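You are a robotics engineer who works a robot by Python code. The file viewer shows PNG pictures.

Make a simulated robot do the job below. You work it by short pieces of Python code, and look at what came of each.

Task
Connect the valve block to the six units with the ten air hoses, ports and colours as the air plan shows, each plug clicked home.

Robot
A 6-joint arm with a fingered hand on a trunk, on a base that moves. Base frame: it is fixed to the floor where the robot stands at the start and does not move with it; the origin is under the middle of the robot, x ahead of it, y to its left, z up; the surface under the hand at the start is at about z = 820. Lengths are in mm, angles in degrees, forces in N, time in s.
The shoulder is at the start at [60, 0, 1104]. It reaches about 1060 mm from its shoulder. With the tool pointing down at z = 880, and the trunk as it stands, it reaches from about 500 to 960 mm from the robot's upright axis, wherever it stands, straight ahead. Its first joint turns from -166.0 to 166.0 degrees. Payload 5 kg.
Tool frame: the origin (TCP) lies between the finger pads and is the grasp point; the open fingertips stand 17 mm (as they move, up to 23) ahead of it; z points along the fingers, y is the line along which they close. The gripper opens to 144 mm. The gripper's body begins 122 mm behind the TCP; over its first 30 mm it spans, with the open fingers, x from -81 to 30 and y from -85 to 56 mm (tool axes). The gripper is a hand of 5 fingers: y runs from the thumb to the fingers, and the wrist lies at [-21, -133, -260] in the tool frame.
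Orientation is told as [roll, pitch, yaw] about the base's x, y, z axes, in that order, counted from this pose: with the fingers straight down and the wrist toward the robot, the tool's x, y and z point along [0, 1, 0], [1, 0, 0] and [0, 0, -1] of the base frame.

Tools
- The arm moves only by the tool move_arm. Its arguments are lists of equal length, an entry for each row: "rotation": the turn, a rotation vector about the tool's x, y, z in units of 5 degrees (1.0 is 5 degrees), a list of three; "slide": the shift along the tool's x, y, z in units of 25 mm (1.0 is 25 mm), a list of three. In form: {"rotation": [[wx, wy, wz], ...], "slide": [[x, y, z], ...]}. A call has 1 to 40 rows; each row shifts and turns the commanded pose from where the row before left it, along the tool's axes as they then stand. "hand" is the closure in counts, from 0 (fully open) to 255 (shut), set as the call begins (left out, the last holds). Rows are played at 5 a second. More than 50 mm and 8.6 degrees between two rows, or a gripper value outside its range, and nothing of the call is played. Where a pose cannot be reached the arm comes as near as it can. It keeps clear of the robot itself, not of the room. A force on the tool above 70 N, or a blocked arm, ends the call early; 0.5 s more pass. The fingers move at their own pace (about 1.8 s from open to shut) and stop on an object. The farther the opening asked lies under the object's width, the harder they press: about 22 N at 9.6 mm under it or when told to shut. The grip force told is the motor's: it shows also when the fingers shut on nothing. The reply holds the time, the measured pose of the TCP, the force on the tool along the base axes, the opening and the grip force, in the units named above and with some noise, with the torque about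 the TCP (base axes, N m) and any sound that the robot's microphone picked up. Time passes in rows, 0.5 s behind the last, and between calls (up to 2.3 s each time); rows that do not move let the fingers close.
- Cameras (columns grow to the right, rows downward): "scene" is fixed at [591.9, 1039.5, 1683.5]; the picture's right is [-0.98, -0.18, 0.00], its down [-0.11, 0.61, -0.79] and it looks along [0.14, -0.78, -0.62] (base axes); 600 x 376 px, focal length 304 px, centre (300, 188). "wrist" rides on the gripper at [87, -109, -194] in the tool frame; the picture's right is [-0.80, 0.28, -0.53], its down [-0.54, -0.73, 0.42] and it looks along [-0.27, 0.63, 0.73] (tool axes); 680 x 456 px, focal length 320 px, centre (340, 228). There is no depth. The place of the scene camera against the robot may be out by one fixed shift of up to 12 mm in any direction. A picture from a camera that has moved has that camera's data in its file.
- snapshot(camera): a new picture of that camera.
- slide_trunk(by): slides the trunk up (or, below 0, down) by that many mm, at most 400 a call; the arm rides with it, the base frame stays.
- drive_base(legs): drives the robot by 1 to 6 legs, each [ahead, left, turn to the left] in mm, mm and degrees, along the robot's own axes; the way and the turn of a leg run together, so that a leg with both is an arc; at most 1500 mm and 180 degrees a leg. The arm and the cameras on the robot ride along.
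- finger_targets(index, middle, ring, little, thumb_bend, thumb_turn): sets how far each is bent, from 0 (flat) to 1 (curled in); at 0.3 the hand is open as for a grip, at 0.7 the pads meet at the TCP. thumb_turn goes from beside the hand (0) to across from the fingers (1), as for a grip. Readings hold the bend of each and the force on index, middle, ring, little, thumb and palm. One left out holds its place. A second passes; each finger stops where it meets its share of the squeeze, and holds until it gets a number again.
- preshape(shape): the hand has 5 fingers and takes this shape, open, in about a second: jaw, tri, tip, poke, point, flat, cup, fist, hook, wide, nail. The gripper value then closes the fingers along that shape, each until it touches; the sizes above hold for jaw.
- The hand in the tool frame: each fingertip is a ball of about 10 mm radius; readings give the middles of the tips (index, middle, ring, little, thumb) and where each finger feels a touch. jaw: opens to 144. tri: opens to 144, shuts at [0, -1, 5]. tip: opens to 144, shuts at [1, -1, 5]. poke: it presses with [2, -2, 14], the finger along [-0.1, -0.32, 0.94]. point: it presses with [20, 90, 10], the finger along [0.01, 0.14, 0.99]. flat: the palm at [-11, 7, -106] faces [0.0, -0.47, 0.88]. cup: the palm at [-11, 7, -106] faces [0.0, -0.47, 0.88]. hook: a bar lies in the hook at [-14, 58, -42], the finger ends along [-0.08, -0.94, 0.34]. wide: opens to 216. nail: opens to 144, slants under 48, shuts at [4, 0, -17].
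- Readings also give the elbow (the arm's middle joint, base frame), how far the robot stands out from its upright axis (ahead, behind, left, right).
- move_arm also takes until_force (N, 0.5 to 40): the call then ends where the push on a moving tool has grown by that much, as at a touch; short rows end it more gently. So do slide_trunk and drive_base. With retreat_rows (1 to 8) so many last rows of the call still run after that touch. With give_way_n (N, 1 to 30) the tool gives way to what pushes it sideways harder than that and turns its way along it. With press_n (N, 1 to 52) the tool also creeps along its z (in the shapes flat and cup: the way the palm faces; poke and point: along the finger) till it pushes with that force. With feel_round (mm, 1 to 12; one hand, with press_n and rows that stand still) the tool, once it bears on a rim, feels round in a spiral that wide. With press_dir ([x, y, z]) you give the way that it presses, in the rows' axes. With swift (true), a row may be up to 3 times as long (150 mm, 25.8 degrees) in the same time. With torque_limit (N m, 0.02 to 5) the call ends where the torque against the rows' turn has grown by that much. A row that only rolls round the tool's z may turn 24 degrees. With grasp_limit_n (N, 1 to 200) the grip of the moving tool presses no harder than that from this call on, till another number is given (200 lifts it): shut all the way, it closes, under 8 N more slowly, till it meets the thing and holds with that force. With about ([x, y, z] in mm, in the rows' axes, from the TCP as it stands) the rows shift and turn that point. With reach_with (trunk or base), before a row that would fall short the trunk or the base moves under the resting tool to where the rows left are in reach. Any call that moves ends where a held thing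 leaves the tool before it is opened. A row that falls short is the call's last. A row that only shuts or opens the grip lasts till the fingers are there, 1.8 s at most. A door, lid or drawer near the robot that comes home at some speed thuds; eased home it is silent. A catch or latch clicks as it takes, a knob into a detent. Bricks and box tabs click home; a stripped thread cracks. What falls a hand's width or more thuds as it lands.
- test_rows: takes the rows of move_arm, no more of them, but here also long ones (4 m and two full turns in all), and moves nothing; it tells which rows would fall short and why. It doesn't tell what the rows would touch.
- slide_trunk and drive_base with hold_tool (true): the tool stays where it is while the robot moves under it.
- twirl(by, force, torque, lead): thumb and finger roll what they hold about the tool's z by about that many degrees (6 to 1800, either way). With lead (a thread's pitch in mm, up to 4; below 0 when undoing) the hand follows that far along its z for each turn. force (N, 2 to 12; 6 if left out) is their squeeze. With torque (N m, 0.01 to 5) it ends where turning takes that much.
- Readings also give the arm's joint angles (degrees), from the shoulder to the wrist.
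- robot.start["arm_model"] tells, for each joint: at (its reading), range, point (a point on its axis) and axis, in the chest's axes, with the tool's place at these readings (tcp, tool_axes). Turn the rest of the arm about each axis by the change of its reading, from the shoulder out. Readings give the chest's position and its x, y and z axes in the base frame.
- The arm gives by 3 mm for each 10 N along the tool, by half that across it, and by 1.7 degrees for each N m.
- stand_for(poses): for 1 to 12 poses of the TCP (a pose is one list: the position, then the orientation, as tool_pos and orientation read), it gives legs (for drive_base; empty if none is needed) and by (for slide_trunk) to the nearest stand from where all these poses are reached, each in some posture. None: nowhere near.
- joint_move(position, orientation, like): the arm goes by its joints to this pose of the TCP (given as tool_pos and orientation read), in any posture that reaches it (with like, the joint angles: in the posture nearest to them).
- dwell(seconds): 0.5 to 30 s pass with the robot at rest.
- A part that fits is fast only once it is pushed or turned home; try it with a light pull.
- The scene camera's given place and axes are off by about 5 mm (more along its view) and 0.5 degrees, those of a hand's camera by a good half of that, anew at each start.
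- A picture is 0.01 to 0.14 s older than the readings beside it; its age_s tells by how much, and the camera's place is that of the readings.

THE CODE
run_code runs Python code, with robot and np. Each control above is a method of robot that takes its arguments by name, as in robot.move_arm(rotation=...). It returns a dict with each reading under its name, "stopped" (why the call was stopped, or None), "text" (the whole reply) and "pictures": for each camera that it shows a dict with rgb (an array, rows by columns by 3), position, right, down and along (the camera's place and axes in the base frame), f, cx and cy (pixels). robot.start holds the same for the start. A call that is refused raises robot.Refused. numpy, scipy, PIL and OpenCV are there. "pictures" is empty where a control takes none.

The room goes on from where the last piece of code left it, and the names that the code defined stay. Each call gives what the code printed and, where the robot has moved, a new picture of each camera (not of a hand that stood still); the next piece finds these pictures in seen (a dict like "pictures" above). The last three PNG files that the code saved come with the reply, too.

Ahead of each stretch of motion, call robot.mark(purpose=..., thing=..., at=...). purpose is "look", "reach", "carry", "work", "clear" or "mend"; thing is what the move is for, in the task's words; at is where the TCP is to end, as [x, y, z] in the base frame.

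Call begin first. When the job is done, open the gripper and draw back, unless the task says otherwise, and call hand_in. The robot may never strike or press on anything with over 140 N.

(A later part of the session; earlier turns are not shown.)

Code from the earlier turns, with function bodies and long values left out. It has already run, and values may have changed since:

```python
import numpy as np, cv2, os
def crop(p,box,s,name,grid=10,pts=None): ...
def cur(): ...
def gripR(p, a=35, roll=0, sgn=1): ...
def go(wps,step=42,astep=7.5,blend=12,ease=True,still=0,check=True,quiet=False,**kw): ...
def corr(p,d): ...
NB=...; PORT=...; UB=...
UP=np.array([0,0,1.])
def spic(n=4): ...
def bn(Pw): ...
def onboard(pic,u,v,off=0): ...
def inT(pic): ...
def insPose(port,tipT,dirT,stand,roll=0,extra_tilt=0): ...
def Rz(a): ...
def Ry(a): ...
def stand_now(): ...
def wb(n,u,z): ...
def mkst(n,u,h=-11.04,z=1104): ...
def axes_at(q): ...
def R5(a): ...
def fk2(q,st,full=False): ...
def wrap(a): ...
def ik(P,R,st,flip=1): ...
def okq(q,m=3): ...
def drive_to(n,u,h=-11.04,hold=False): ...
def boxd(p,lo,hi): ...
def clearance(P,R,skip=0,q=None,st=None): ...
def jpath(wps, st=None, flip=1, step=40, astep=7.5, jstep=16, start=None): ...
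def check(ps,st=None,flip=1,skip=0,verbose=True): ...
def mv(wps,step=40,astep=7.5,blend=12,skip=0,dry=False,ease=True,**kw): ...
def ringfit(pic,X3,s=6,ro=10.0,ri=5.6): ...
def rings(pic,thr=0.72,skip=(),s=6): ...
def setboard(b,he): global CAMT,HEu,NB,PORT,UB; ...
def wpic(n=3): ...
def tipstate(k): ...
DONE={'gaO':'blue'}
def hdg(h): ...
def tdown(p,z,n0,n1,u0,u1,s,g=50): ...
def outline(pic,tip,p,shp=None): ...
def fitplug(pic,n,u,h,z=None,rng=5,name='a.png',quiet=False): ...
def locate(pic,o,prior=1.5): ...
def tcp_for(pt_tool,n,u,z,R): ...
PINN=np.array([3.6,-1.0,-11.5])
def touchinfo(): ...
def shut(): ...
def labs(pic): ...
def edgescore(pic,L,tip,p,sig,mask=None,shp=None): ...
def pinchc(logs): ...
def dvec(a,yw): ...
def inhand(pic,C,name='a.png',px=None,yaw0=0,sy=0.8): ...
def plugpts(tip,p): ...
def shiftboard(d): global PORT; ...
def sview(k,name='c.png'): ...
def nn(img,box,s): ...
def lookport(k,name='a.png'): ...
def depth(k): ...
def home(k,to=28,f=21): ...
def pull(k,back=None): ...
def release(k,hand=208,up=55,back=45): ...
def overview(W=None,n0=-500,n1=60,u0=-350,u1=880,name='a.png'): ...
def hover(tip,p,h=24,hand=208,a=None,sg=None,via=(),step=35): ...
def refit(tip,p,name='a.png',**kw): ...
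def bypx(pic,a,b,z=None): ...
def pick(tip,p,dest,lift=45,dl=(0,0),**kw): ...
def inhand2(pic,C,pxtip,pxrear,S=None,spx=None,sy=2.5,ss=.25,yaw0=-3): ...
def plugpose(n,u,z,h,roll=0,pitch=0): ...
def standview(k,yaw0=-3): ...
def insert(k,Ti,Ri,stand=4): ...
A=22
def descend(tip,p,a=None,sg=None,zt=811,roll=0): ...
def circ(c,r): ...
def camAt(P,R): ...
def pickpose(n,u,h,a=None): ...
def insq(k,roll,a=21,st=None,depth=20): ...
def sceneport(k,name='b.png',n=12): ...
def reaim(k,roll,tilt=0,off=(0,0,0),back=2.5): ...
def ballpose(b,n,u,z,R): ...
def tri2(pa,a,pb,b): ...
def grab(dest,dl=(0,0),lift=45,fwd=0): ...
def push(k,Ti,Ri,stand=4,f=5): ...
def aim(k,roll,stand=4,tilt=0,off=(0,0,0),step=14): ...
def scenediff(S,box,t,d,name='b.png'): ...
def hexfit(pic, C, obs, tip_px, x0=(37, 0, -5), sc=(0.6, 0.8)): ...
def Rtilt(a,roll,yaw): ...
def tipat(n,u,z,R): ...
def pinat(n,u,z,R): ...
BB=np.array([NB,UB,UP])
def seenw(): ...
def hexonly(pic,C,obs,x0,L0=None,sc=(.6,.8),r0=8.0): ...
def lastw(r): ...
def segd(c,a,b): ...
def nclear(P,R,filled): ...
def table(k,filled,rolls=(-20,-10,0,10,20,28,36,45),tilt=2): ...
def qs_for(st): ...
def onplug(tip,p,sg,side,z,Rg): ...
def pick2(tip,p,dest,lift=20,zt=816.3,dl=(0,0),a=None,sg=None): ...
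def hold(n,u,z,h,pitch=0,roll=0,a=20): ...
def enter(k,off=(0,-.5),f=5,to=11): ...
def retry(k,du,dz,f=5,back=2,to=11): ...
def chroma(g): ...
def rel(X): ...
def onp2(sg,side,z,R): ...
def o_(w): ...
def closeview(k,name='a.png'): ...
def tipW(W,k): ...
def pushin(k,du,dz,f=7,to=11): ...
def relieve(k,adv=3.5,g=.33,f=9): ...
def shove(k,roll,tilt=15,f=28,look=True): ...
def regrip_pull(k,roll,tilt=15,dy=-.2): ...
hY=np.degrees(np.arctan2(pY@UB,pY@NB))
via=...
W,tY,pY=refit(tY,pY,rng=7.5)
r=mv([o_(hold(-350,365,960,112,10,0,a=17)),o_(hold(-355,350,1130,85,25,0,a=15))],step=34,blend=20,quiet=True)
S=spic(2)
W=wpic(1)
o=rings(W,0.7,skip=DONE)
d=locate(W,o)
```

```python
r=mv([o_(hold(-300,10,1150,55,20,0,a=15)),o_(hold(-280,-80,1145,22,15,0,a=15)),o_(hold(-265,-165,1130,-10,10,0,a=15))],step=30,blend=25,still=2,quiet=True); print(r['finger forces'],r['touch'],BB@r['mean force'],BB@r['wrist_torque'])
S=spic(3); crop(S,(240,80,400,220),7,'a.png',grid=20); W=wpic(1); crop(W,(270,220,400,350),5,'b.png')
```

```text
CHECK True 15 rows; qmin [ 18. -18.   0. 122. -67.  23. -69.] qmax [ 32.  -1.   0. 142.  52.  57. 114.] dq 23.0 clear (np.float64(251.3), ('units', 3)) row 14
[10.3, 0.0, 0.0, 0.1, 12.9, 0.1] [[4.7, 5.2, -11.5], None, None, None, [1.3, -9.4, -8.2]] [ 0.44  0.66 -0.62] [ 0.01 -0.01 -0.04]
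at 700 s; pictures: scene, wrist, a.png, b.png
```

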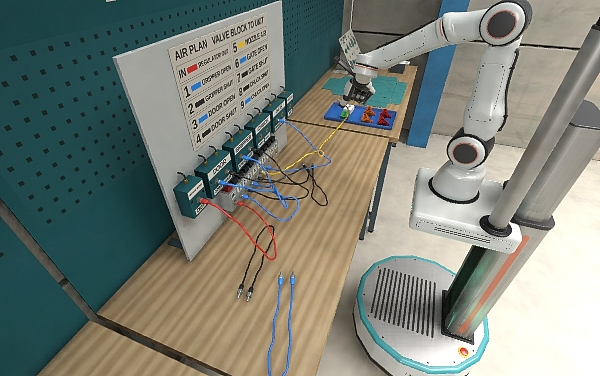

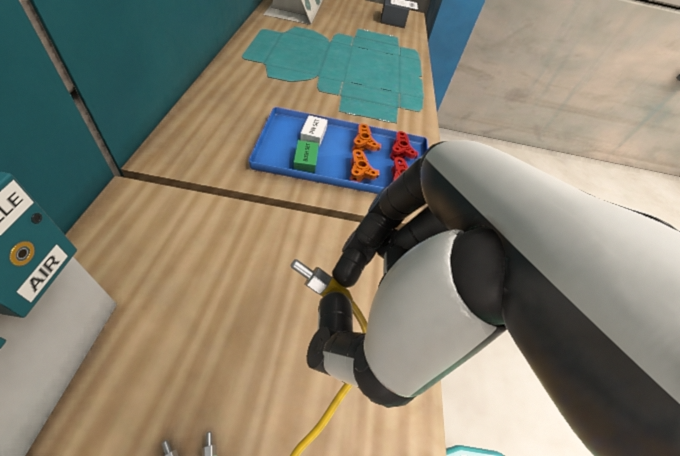

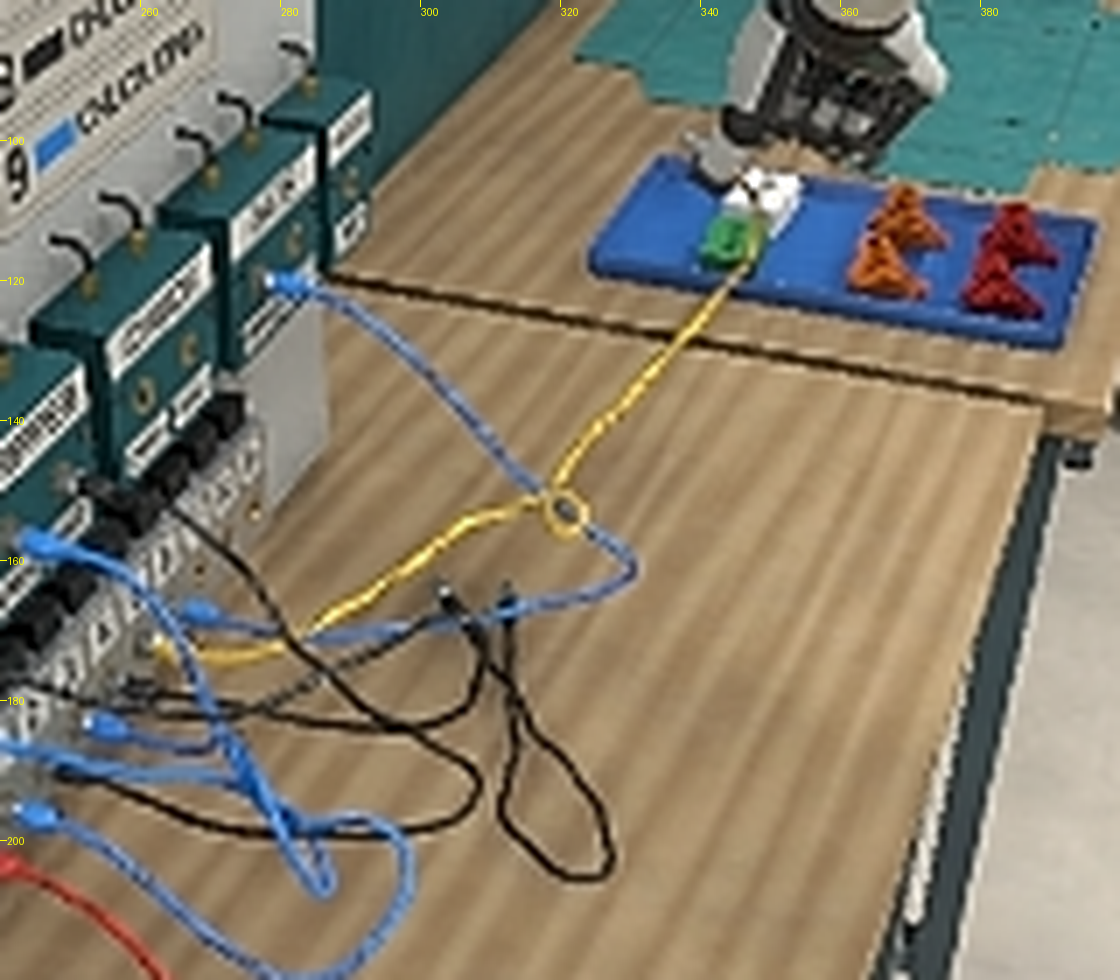

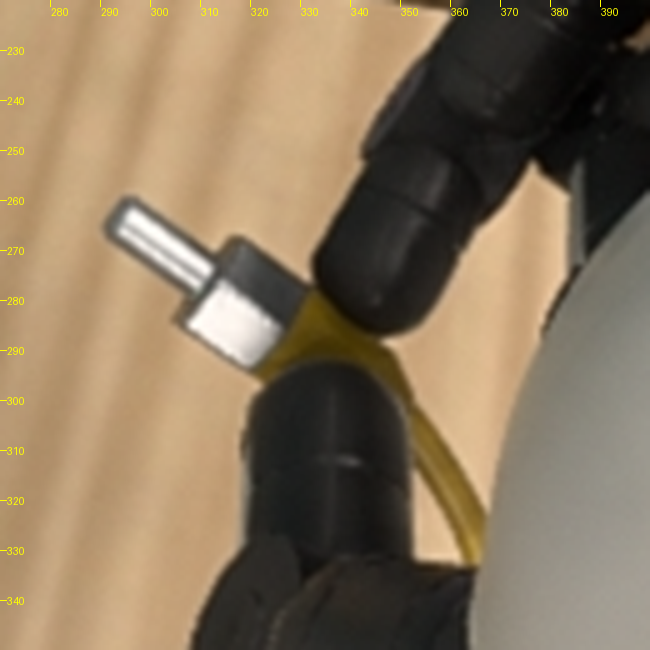

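```python
robot.mark(purpose='mend',thing='twist in the yellow hose',at=hold(-325,-205,828,-45)[0].round().tolist())
r=mv([o_(hold(-305,-205,980,-30,5,0,a=17)),o_(hold(-325,-205,860,-45,0,0,a=20)),hold(-325,-205,838,-45,0,0,a=20)],step=30,blend=15,quiet=True); print(r['finger forces'],BB@r['force'])
P,R=cur(); r=go([(np.r_[P[:2],817.3],R)],step=5,blend=0,ease=False,until_force=3,quiet=True); print(cur()[0][2],r['touch'],BB@r['force'])
S=spic(3); crop(S,(240,80,400,220),7,'a.png',grid=20); W=wpic(1); crop(W,(270,220,400,350),5,'b.png')
```

```text
CHECK True 12 rows; qmin [ 18.   1.   0. 115. -78.  50. 116.] qmax [ 19.  40.   0. 123. -68.  57. 161.] dq 5.0 clear (np.float64(12.1), ('table', 1)) row 11
[20.9, 0.0, 0.0, 0.0, 20.6, 0.1] [ 0.28  0.66 -0.2 ]
   >> stopped in row 2: the force on the tool changed by as much as was asked; the commanded pose now lies on the row's line, as far along as the tool got
818.5 [[6.1, 5.0, -9.2], None, None, None, [1.4, -9.4, -8.4]] [0.79 0.15 0.1 ]
at 705 s; pictures: scene, wrist, a.png, b.png
```

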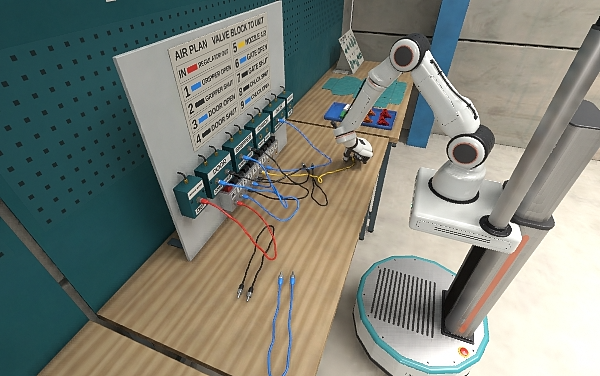

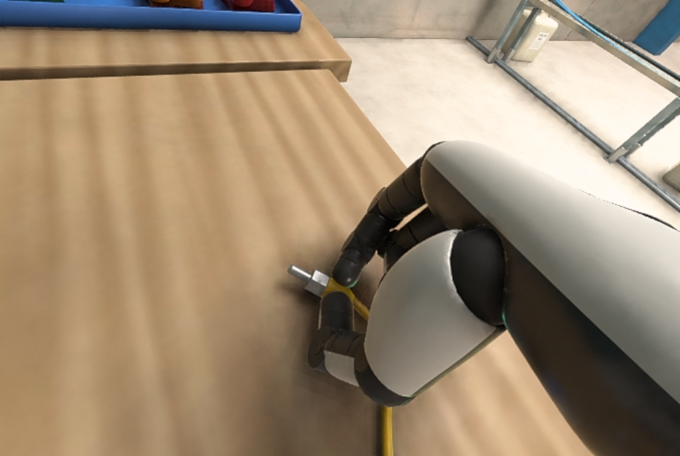

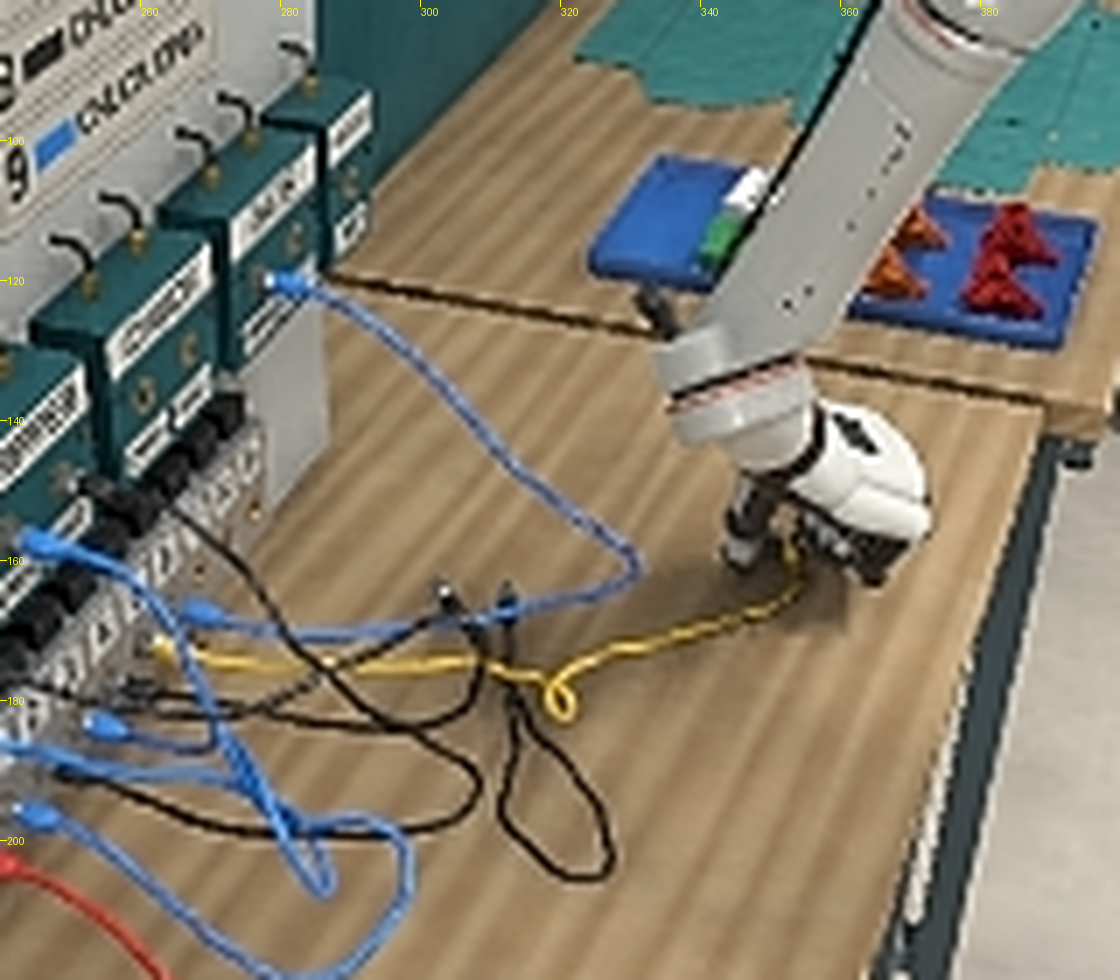

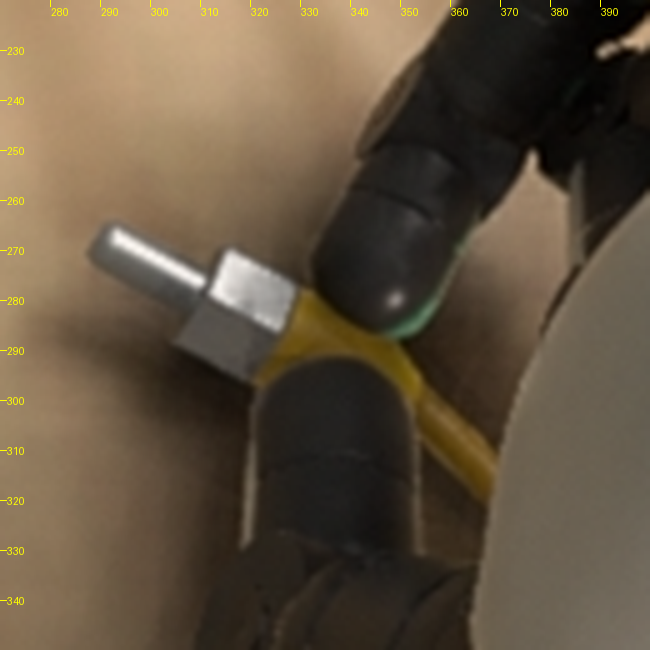

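```python
P,R=cur(); r=go([(P+[0,0,-.5],R)],blend=0,ease=False,still=3,hand=208,quiet=True); print(r['grip_width'],r['finger forces'])
S=spic(3); crop(S,(240,80,400,220),7,'a.png',grid=20); W=wpic(1)
```

```text
24.8 [0.6, 0.0, 0.1, 0.0, 0.6, 0.1]
at 707 s; pictures: scene, wrist, a.png
```

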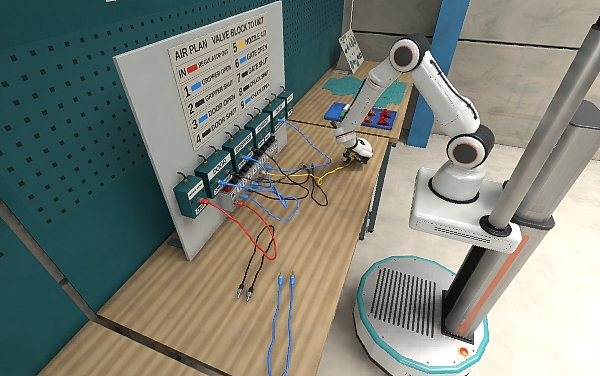

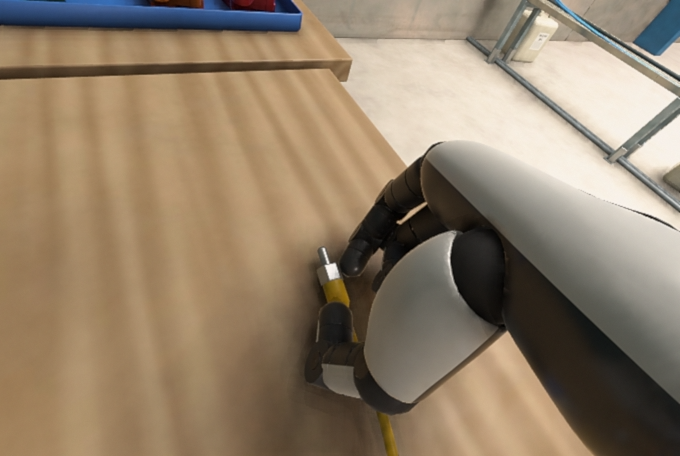

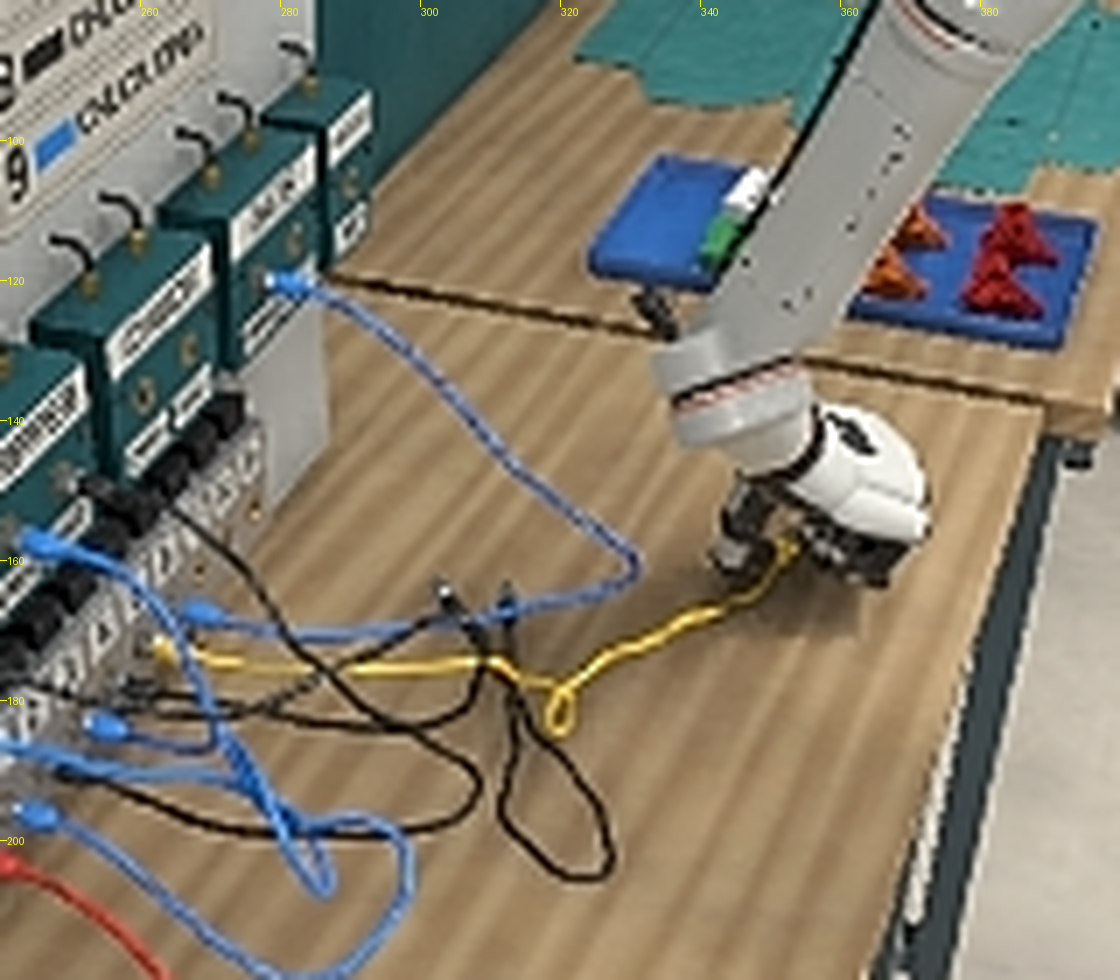

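```python
crop(W,(290,230,390,350),8,'a.png')
t_,p_=bypx(W,(321,248),(345,312)); m=bn(t_-26*p_); tY,pY=fitplug(W,m[0],m[1],np.degrees(np.arctan2(p_@UB,p_@NB)),rng=2.5,name='b.png')
P,R=cur(); pin=P+R@PINN; print('station',(tY-pin)@pY,'side',(pin-tY)@np.cross(UP,pY),P[2],bn(pin))
for h in (-45,-55,-65,-75,-85,-95): print(h,ik(*pickpose(m[0],m[1],h),stand_now()).round(0))
```

```text
by pixels: middle [-327.9 -216.3  827.5] heading -97.4 len 53.0
plug middle n,u,heading [-327.6 -214.4  -97.2] score 10.48
station 36.96556639847689 side -0.33977824028356307 818.4 [-326.55 -203.51  830.43]
-45 [ 18.  41.   0. 117. -82.  54. 169.]
-55 [ 18.  44.   0. 111. -73.  61. 165.]
-65 [ 17.  46.   0. 105. -66.  68. 163.]
-75 [ 18.  49.   0.  98. -61.  75. 162.]
-85 [ 19.  53.   0.  91. -57.  83. 161.]
-95 [ 20.  56.   0.  85. -54.  90. 161.]
at 707 s; pictures: a.png, b.png
```

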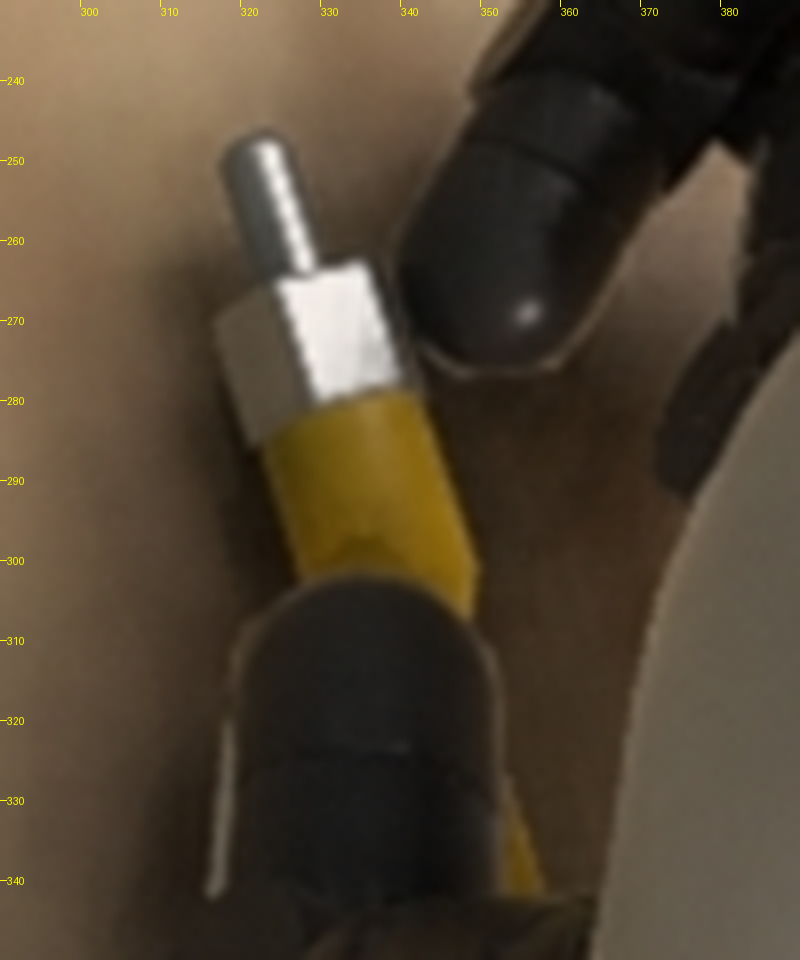

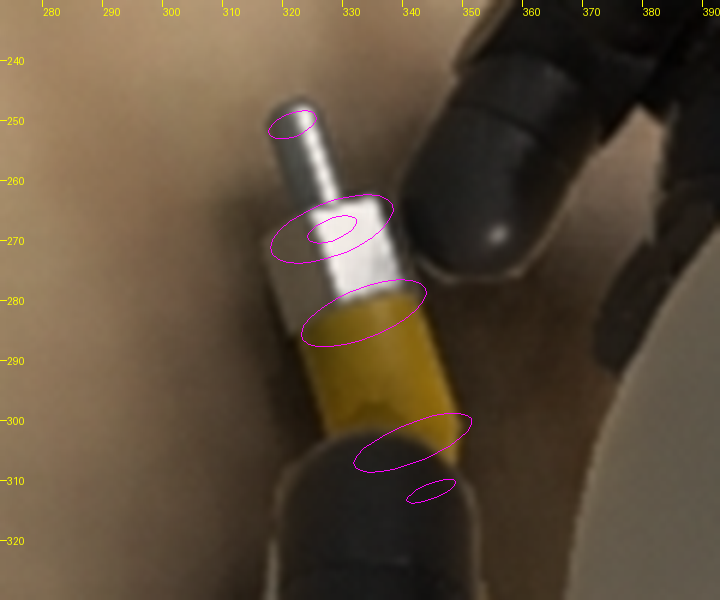

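```python
robot.mark(purpose='reach',thing='yellow hose plug',at=cur()[0].round().tolist())
Rg=gripR(hdg(-72),21); T=pin-Rg@PINN; T[2]=817.3
r=go([(T,Rg)],step=5,astep=7,blend=0,ease=False,still=3,hand=255,quiet=True); print(r['tool_pos'][2],r['grip_width'],r['finger forces'],r.get('touch'))
W=wpic(1); crop(W,(270,220,400,350),6,'a.png')
```

```text
817.2 6.3 [18.6, 0.1, 0.0, 0.0, 19.7, 0.1] [[9.2, 6.3, -9.8], None, None, None, [6.7, -8.2, -8.7]]
at 709 s; pictures: scene, wrist, a.png
```

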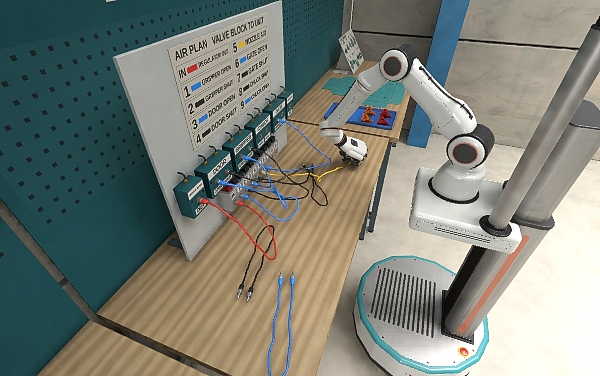

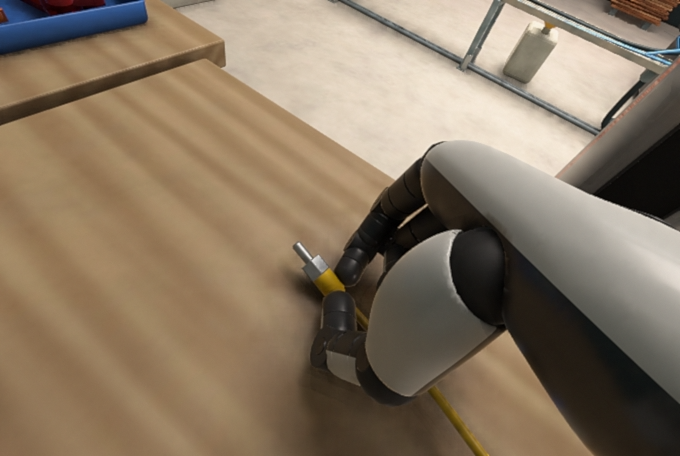

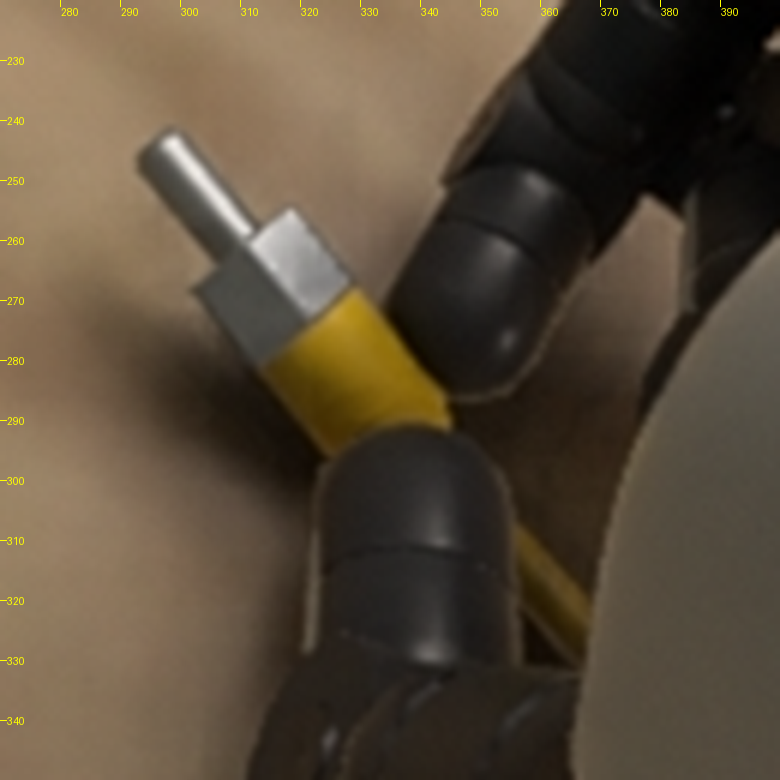

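```python
robot.mark(purpose='mend',thing='grip on the yellow hose plug',at=(cur()[0]+70*UB+15*NB).round().tolist())
P,R=cur(); R1=gripR(hdg(-84),21); T=wb(-312,-135,0)-R1@PINN; T[2]=819
r=mv([(T,R1)],step=18,quiet=True,skip=2); print(r['finger forces'],BB@r['force'])
P,R=cur(); r=go([(np.r_[P[:2],817.6],R)],blend=0,ease=False,still=2,hand=208,quiet=True); print(r['grip_width'],r['finger forces'])
W=wpic(2); crop(W,(270,220,400,350),6,'a.png'); S=spic(3); crop(S,(240,80,400,220),7,'b.png',grid=20)
```

```text
CHECK True 5 rows; qmin [ 12.  49.   0.  93. -60.  75. 160.] qmax [ 17.  51.   0.  98. -53.  85. 163.] dq 3.0 clear (np.float64(8.7), ('table', 3)) row 0
[19.3, 0.0, 0.1, 0.0, 18.6, 0.0] [-0.29 -0.06  0.7 ]
26.1 [0.1, 0.0, 0.1, 0.0, 0.1, 0.0]
at 711 s; pictures: scene, wrist, a.png, b.png
```

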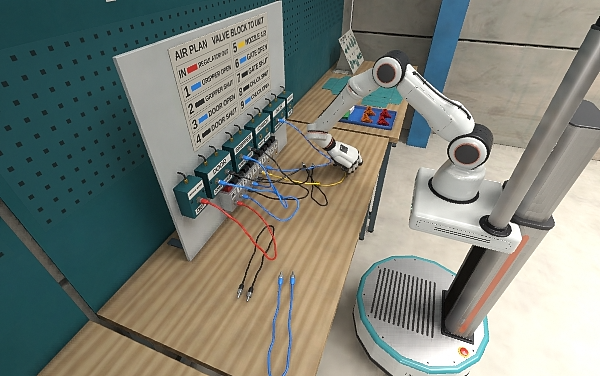

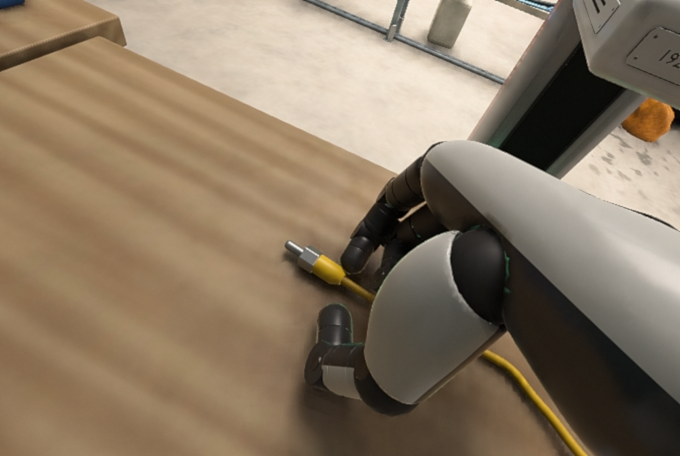

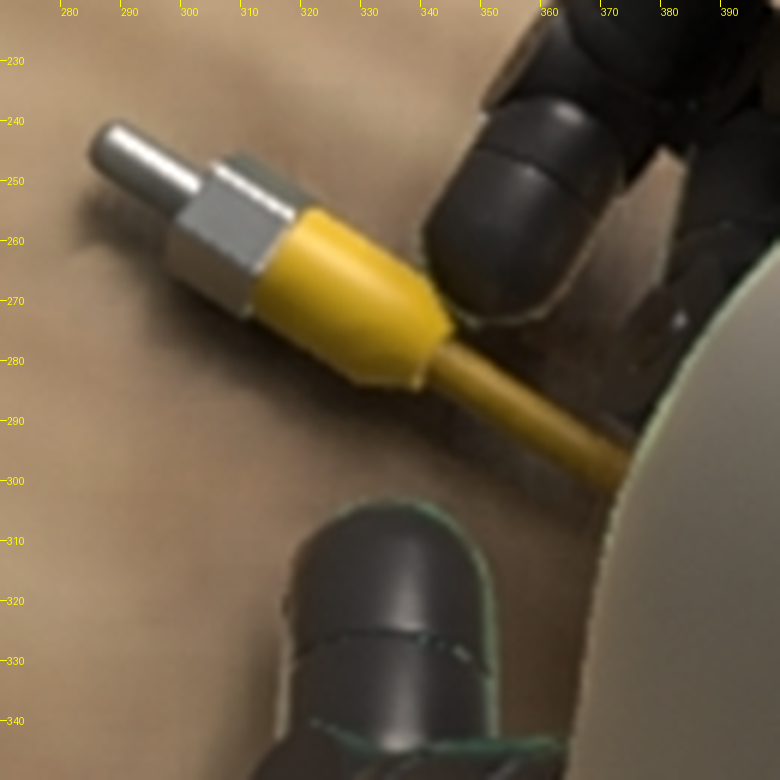

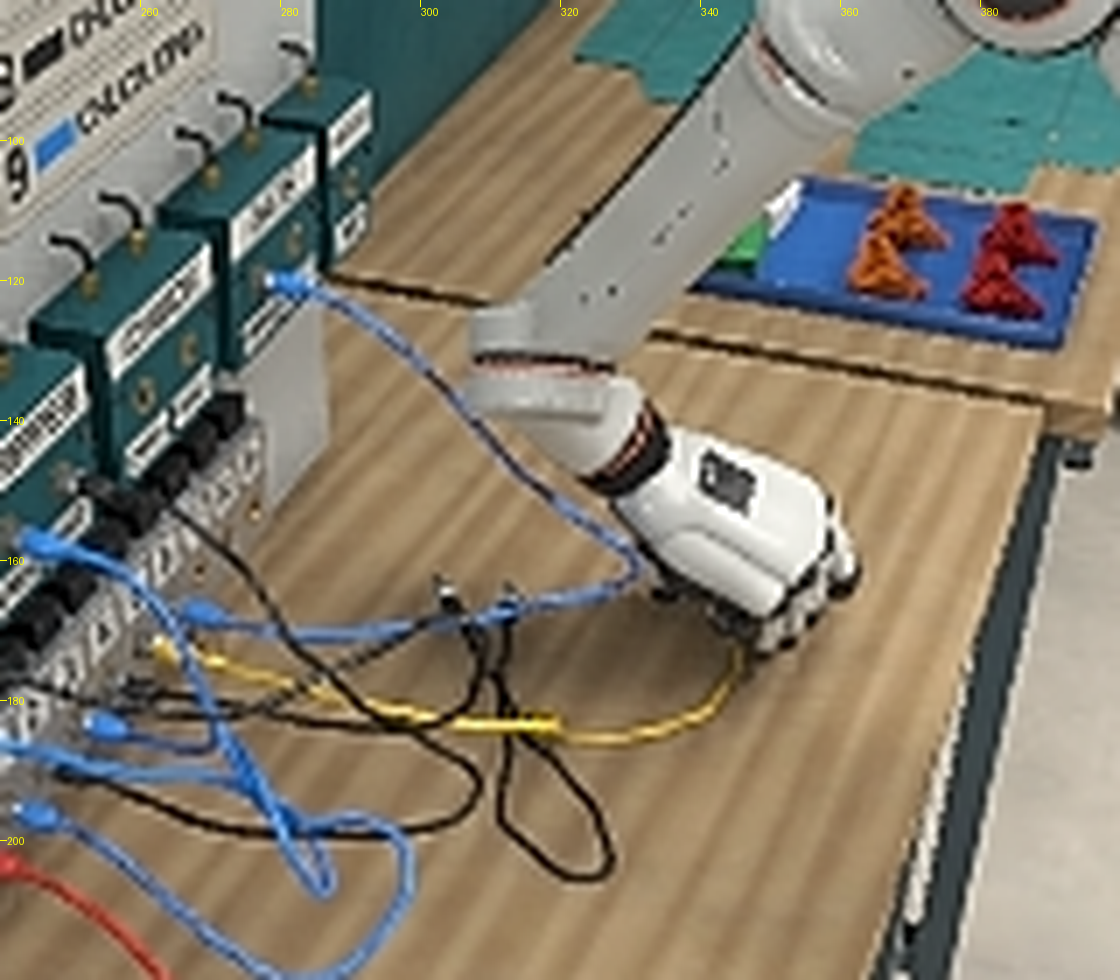

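```python
t_,p_=bypx(W,(287,243),(342.5,279)); m=bn(t_-26*p_); tY,pY=fitplug(W,m[0],m[1],np.degrees(np.arctan2(p_@UB,p_@NB)),rng=2.5,name=None)
Rg=gripR(pY,A); P,R=cur(); pin=P+R@PINN; print('station',(tY-pin)@pY,'side',(pin-tY)@np.cross(UP,pY),ik(*onplug(tY,pY,38,0,817,Rg),stand_now()))
robot.mark(purpose='reach',thing='yellow hose plug',at=onplug(tY,pY,38,0,817,Rg)[0].round().tolist())
r=go([onplug(tY,pY,(tY-pin)@pY-1,1,818,Rg),onplug(tY,pY,37.5,0,817.2,Rg)],step=7,astep=4,blend=3,still=1,quiet=True); print(cur()[0][2],r['finger forces'],r['force'])
W,t_,p_=refit(tY,pY,rng=5); P,R=cur(); pin=P+R@PINN; print('station',(t_-pin)@p_,'side',(pin-t_)@np.cross(UP,p_))
```

```text
by pixels: middle [-326.9 -160.   827.5] heading -97.5 len 49.9
plug middle n,u,heading [-327.3 -159.9  -97.2] score 12.16
station 54.076826101648294 side 12.945437254863643 [ 15.42  54.06   0.    87.67 -50.11  90.78 165.68]
816.5 [0.1, 0.1, 0.0, 0.0, 0.0, 0.1] [-0.7, -0.6, -1.0]
plug middle n,u,heading [-330.7 -160.5  -90.3] score 11.96
station 36.40998567226158 side 3.551618461932291
at 713 s; pictures: scene, wrist, a.png
```

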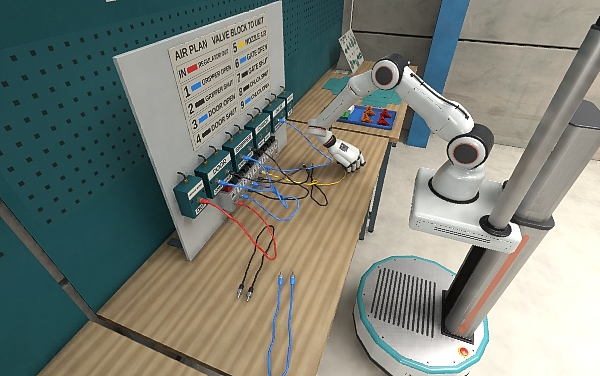

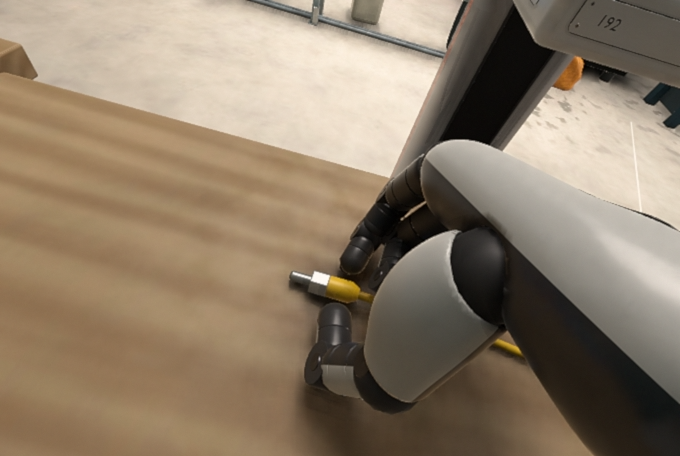

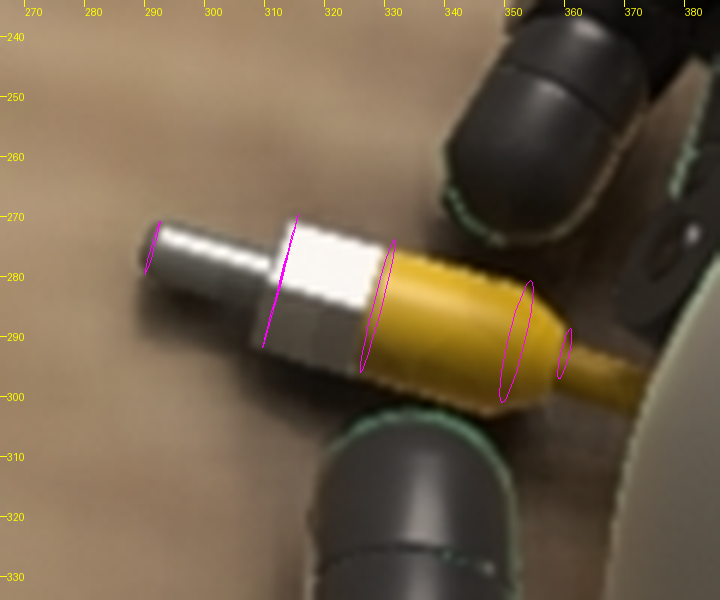

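```python
P,R=cur(); Rg=gripR(hdg(-93),A); T,_=onplug(t_,p_,37.5,2,817,Rg)
r=go([(T,Rg)],blend=0,ease=False,still=3,hand=255,quiet=True); print('shut',r['tool_pos'][2],r['grip_width'],r['finger forces'],r.get('touch'))
k='noz'; robot.mark(purpose='carry',thing='yellow hose plug to NOZZLE AIR',at=(PORT[k]-20*NB-10*UP).round().tolist())
r=mv([hold(-331,-148,850,-92,0,0,a=21),o_(hold(-340,-115,990,-70,12,0,a=16)),o_(hold(-270,-130,1120,-25,15,0,a=15))],step=30,blend=20,still=1,quiet=True,skip=4); print(r['finger forces'],r['touch'],BB@r['force'])
W=wpic(2); crop(W,(270,220,400,350),6,'a.png'); S=spic(3); crop(S,(240,80,400,220),7,'b.png',grid=20); o=rings(W,0.7,skip=DONE)
```

```text
shut 817.1 11.1 [10.4, 0.1, 0.1, 0.1, 9.9, 0.0] [[4.8, 5.2, -12.0], None, None, None, [5.8, -10.7, -10.3]]
CHECK True 13 rows; qmin [  5.   2.   0.  92. -75.  65. 133.] qmax [ 15.  50.   0. 123. -52.  88. 164.] dq 5.0 clear (np.float64(33.7), ('table', 8)) row 0
[16.0, 0.1, 0.0, 0.0, 17.1, 0.0] [[3.2, 5.1, -8.5], None, None, None, [0.4, -8.9, -9.3]] [ 0.67  0.74 -1.8 ]
at 718 s; pictures: scene, wrist, a.png, b.png
```

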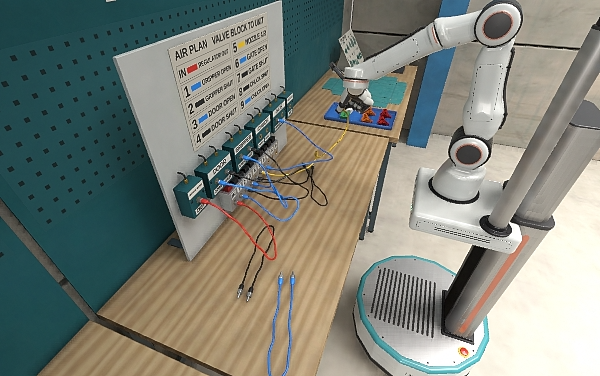

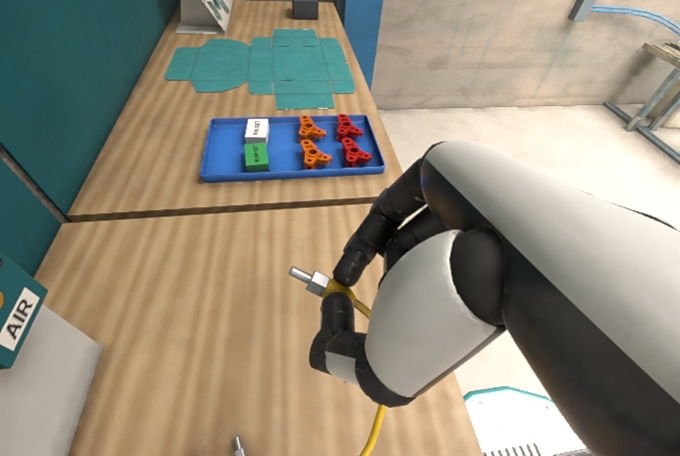

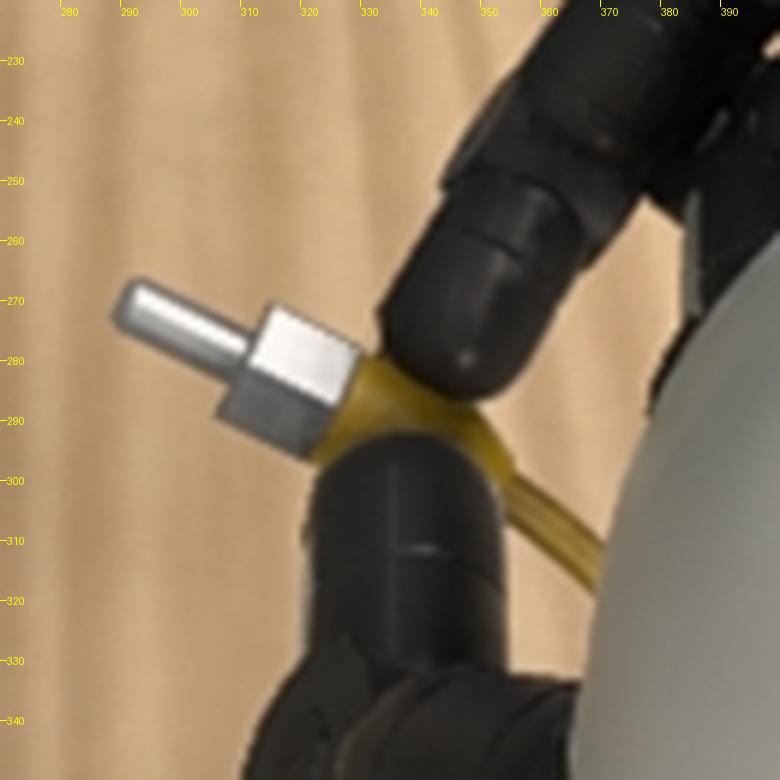

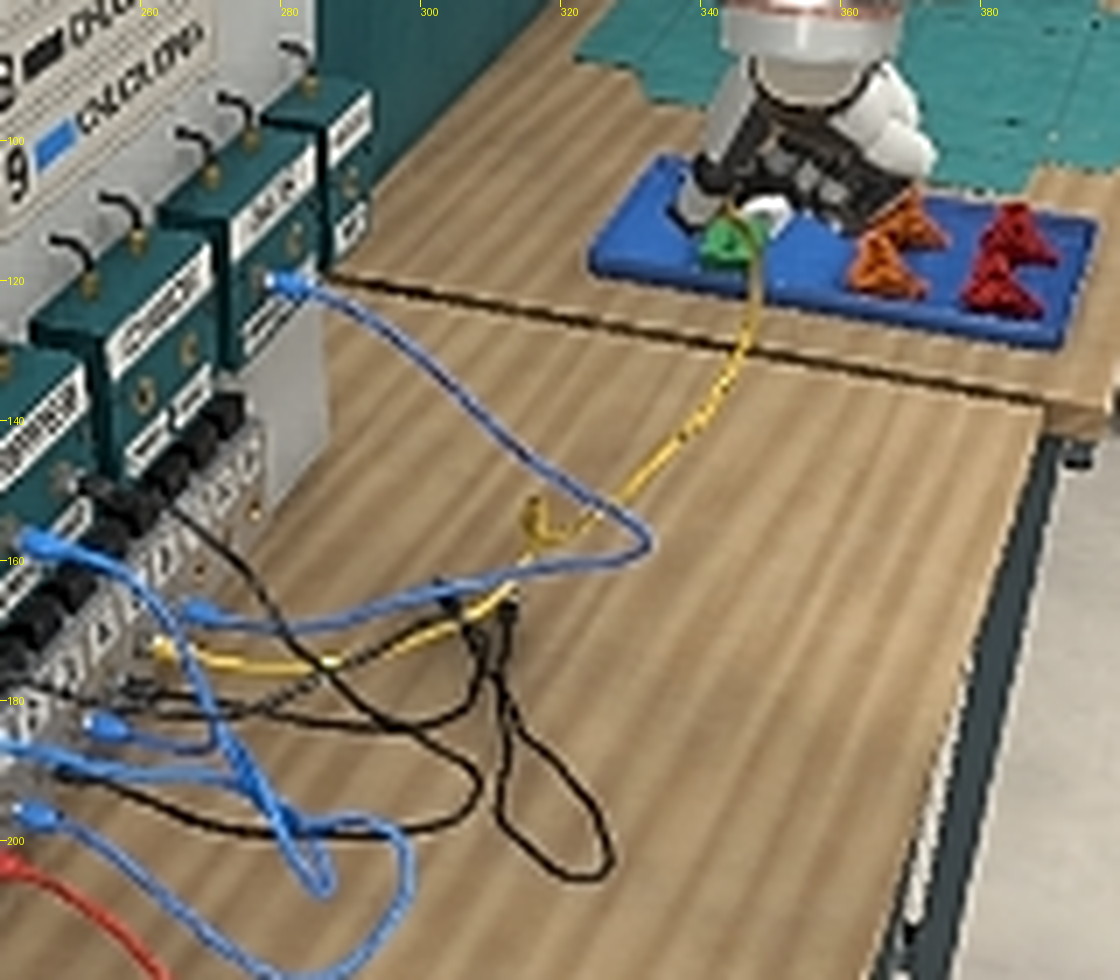

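```python
tipT=np.array([40.,-1.5,-1.]); dirT=dvec(13,0)
Ts,Rs=insPose(PORT[k],tipT,dirT,30,22,3)
r=mv([o_(hold(-165,-172,1085,-3,4,15,a=15)),(Ts,Rs)],step=28,blend=20,still=2,quiet=True,skip=2); tipstate(k); print(r['touch'],r['finger forces'])
W,S,box,d,t,dd=standview(k,yaw0=0); crop(inT(W),(280,252,340,302),16,'c.png',grid=5)
```

```text
CHECK True 9 rows; qmin [ 10.   4.   0.  72. -71.  50.  63.] qmax [ 23.  37.   0. 120. -28.  64. 127.] dq 13.0 clear (np.float64(57.5), ('units', 3)) row 8
   tip [-30.1   0.1  -0.3] F [ 0.1  0.1 -0.3]
[[2.6, 4.7, -9.7], None, None, None, [0.0, -9.9, -10.1]] [10.2, 0.0, 0.0, 0.0, 10.1, 0.0]
    gaS [-0.2  0.2] 0.73    noz [0. 0.] 0.7
board offset [-0.   0.1  0.3]
in hand: tip [40.3 -2.3 -3.5] station,angle,yaw,dy,dz [39.5  9.5  0.2  0.2 -0.2] C [ 1.3 -2.6 -9.9] score 11.18 px [290.3 270.3] [354.6 302.8]
scene box (283, 98, 313, 114) x25; model tip at [324. 219.]
at 721 s; pictures: scene, wrist, a.png, b.png, c.png
```

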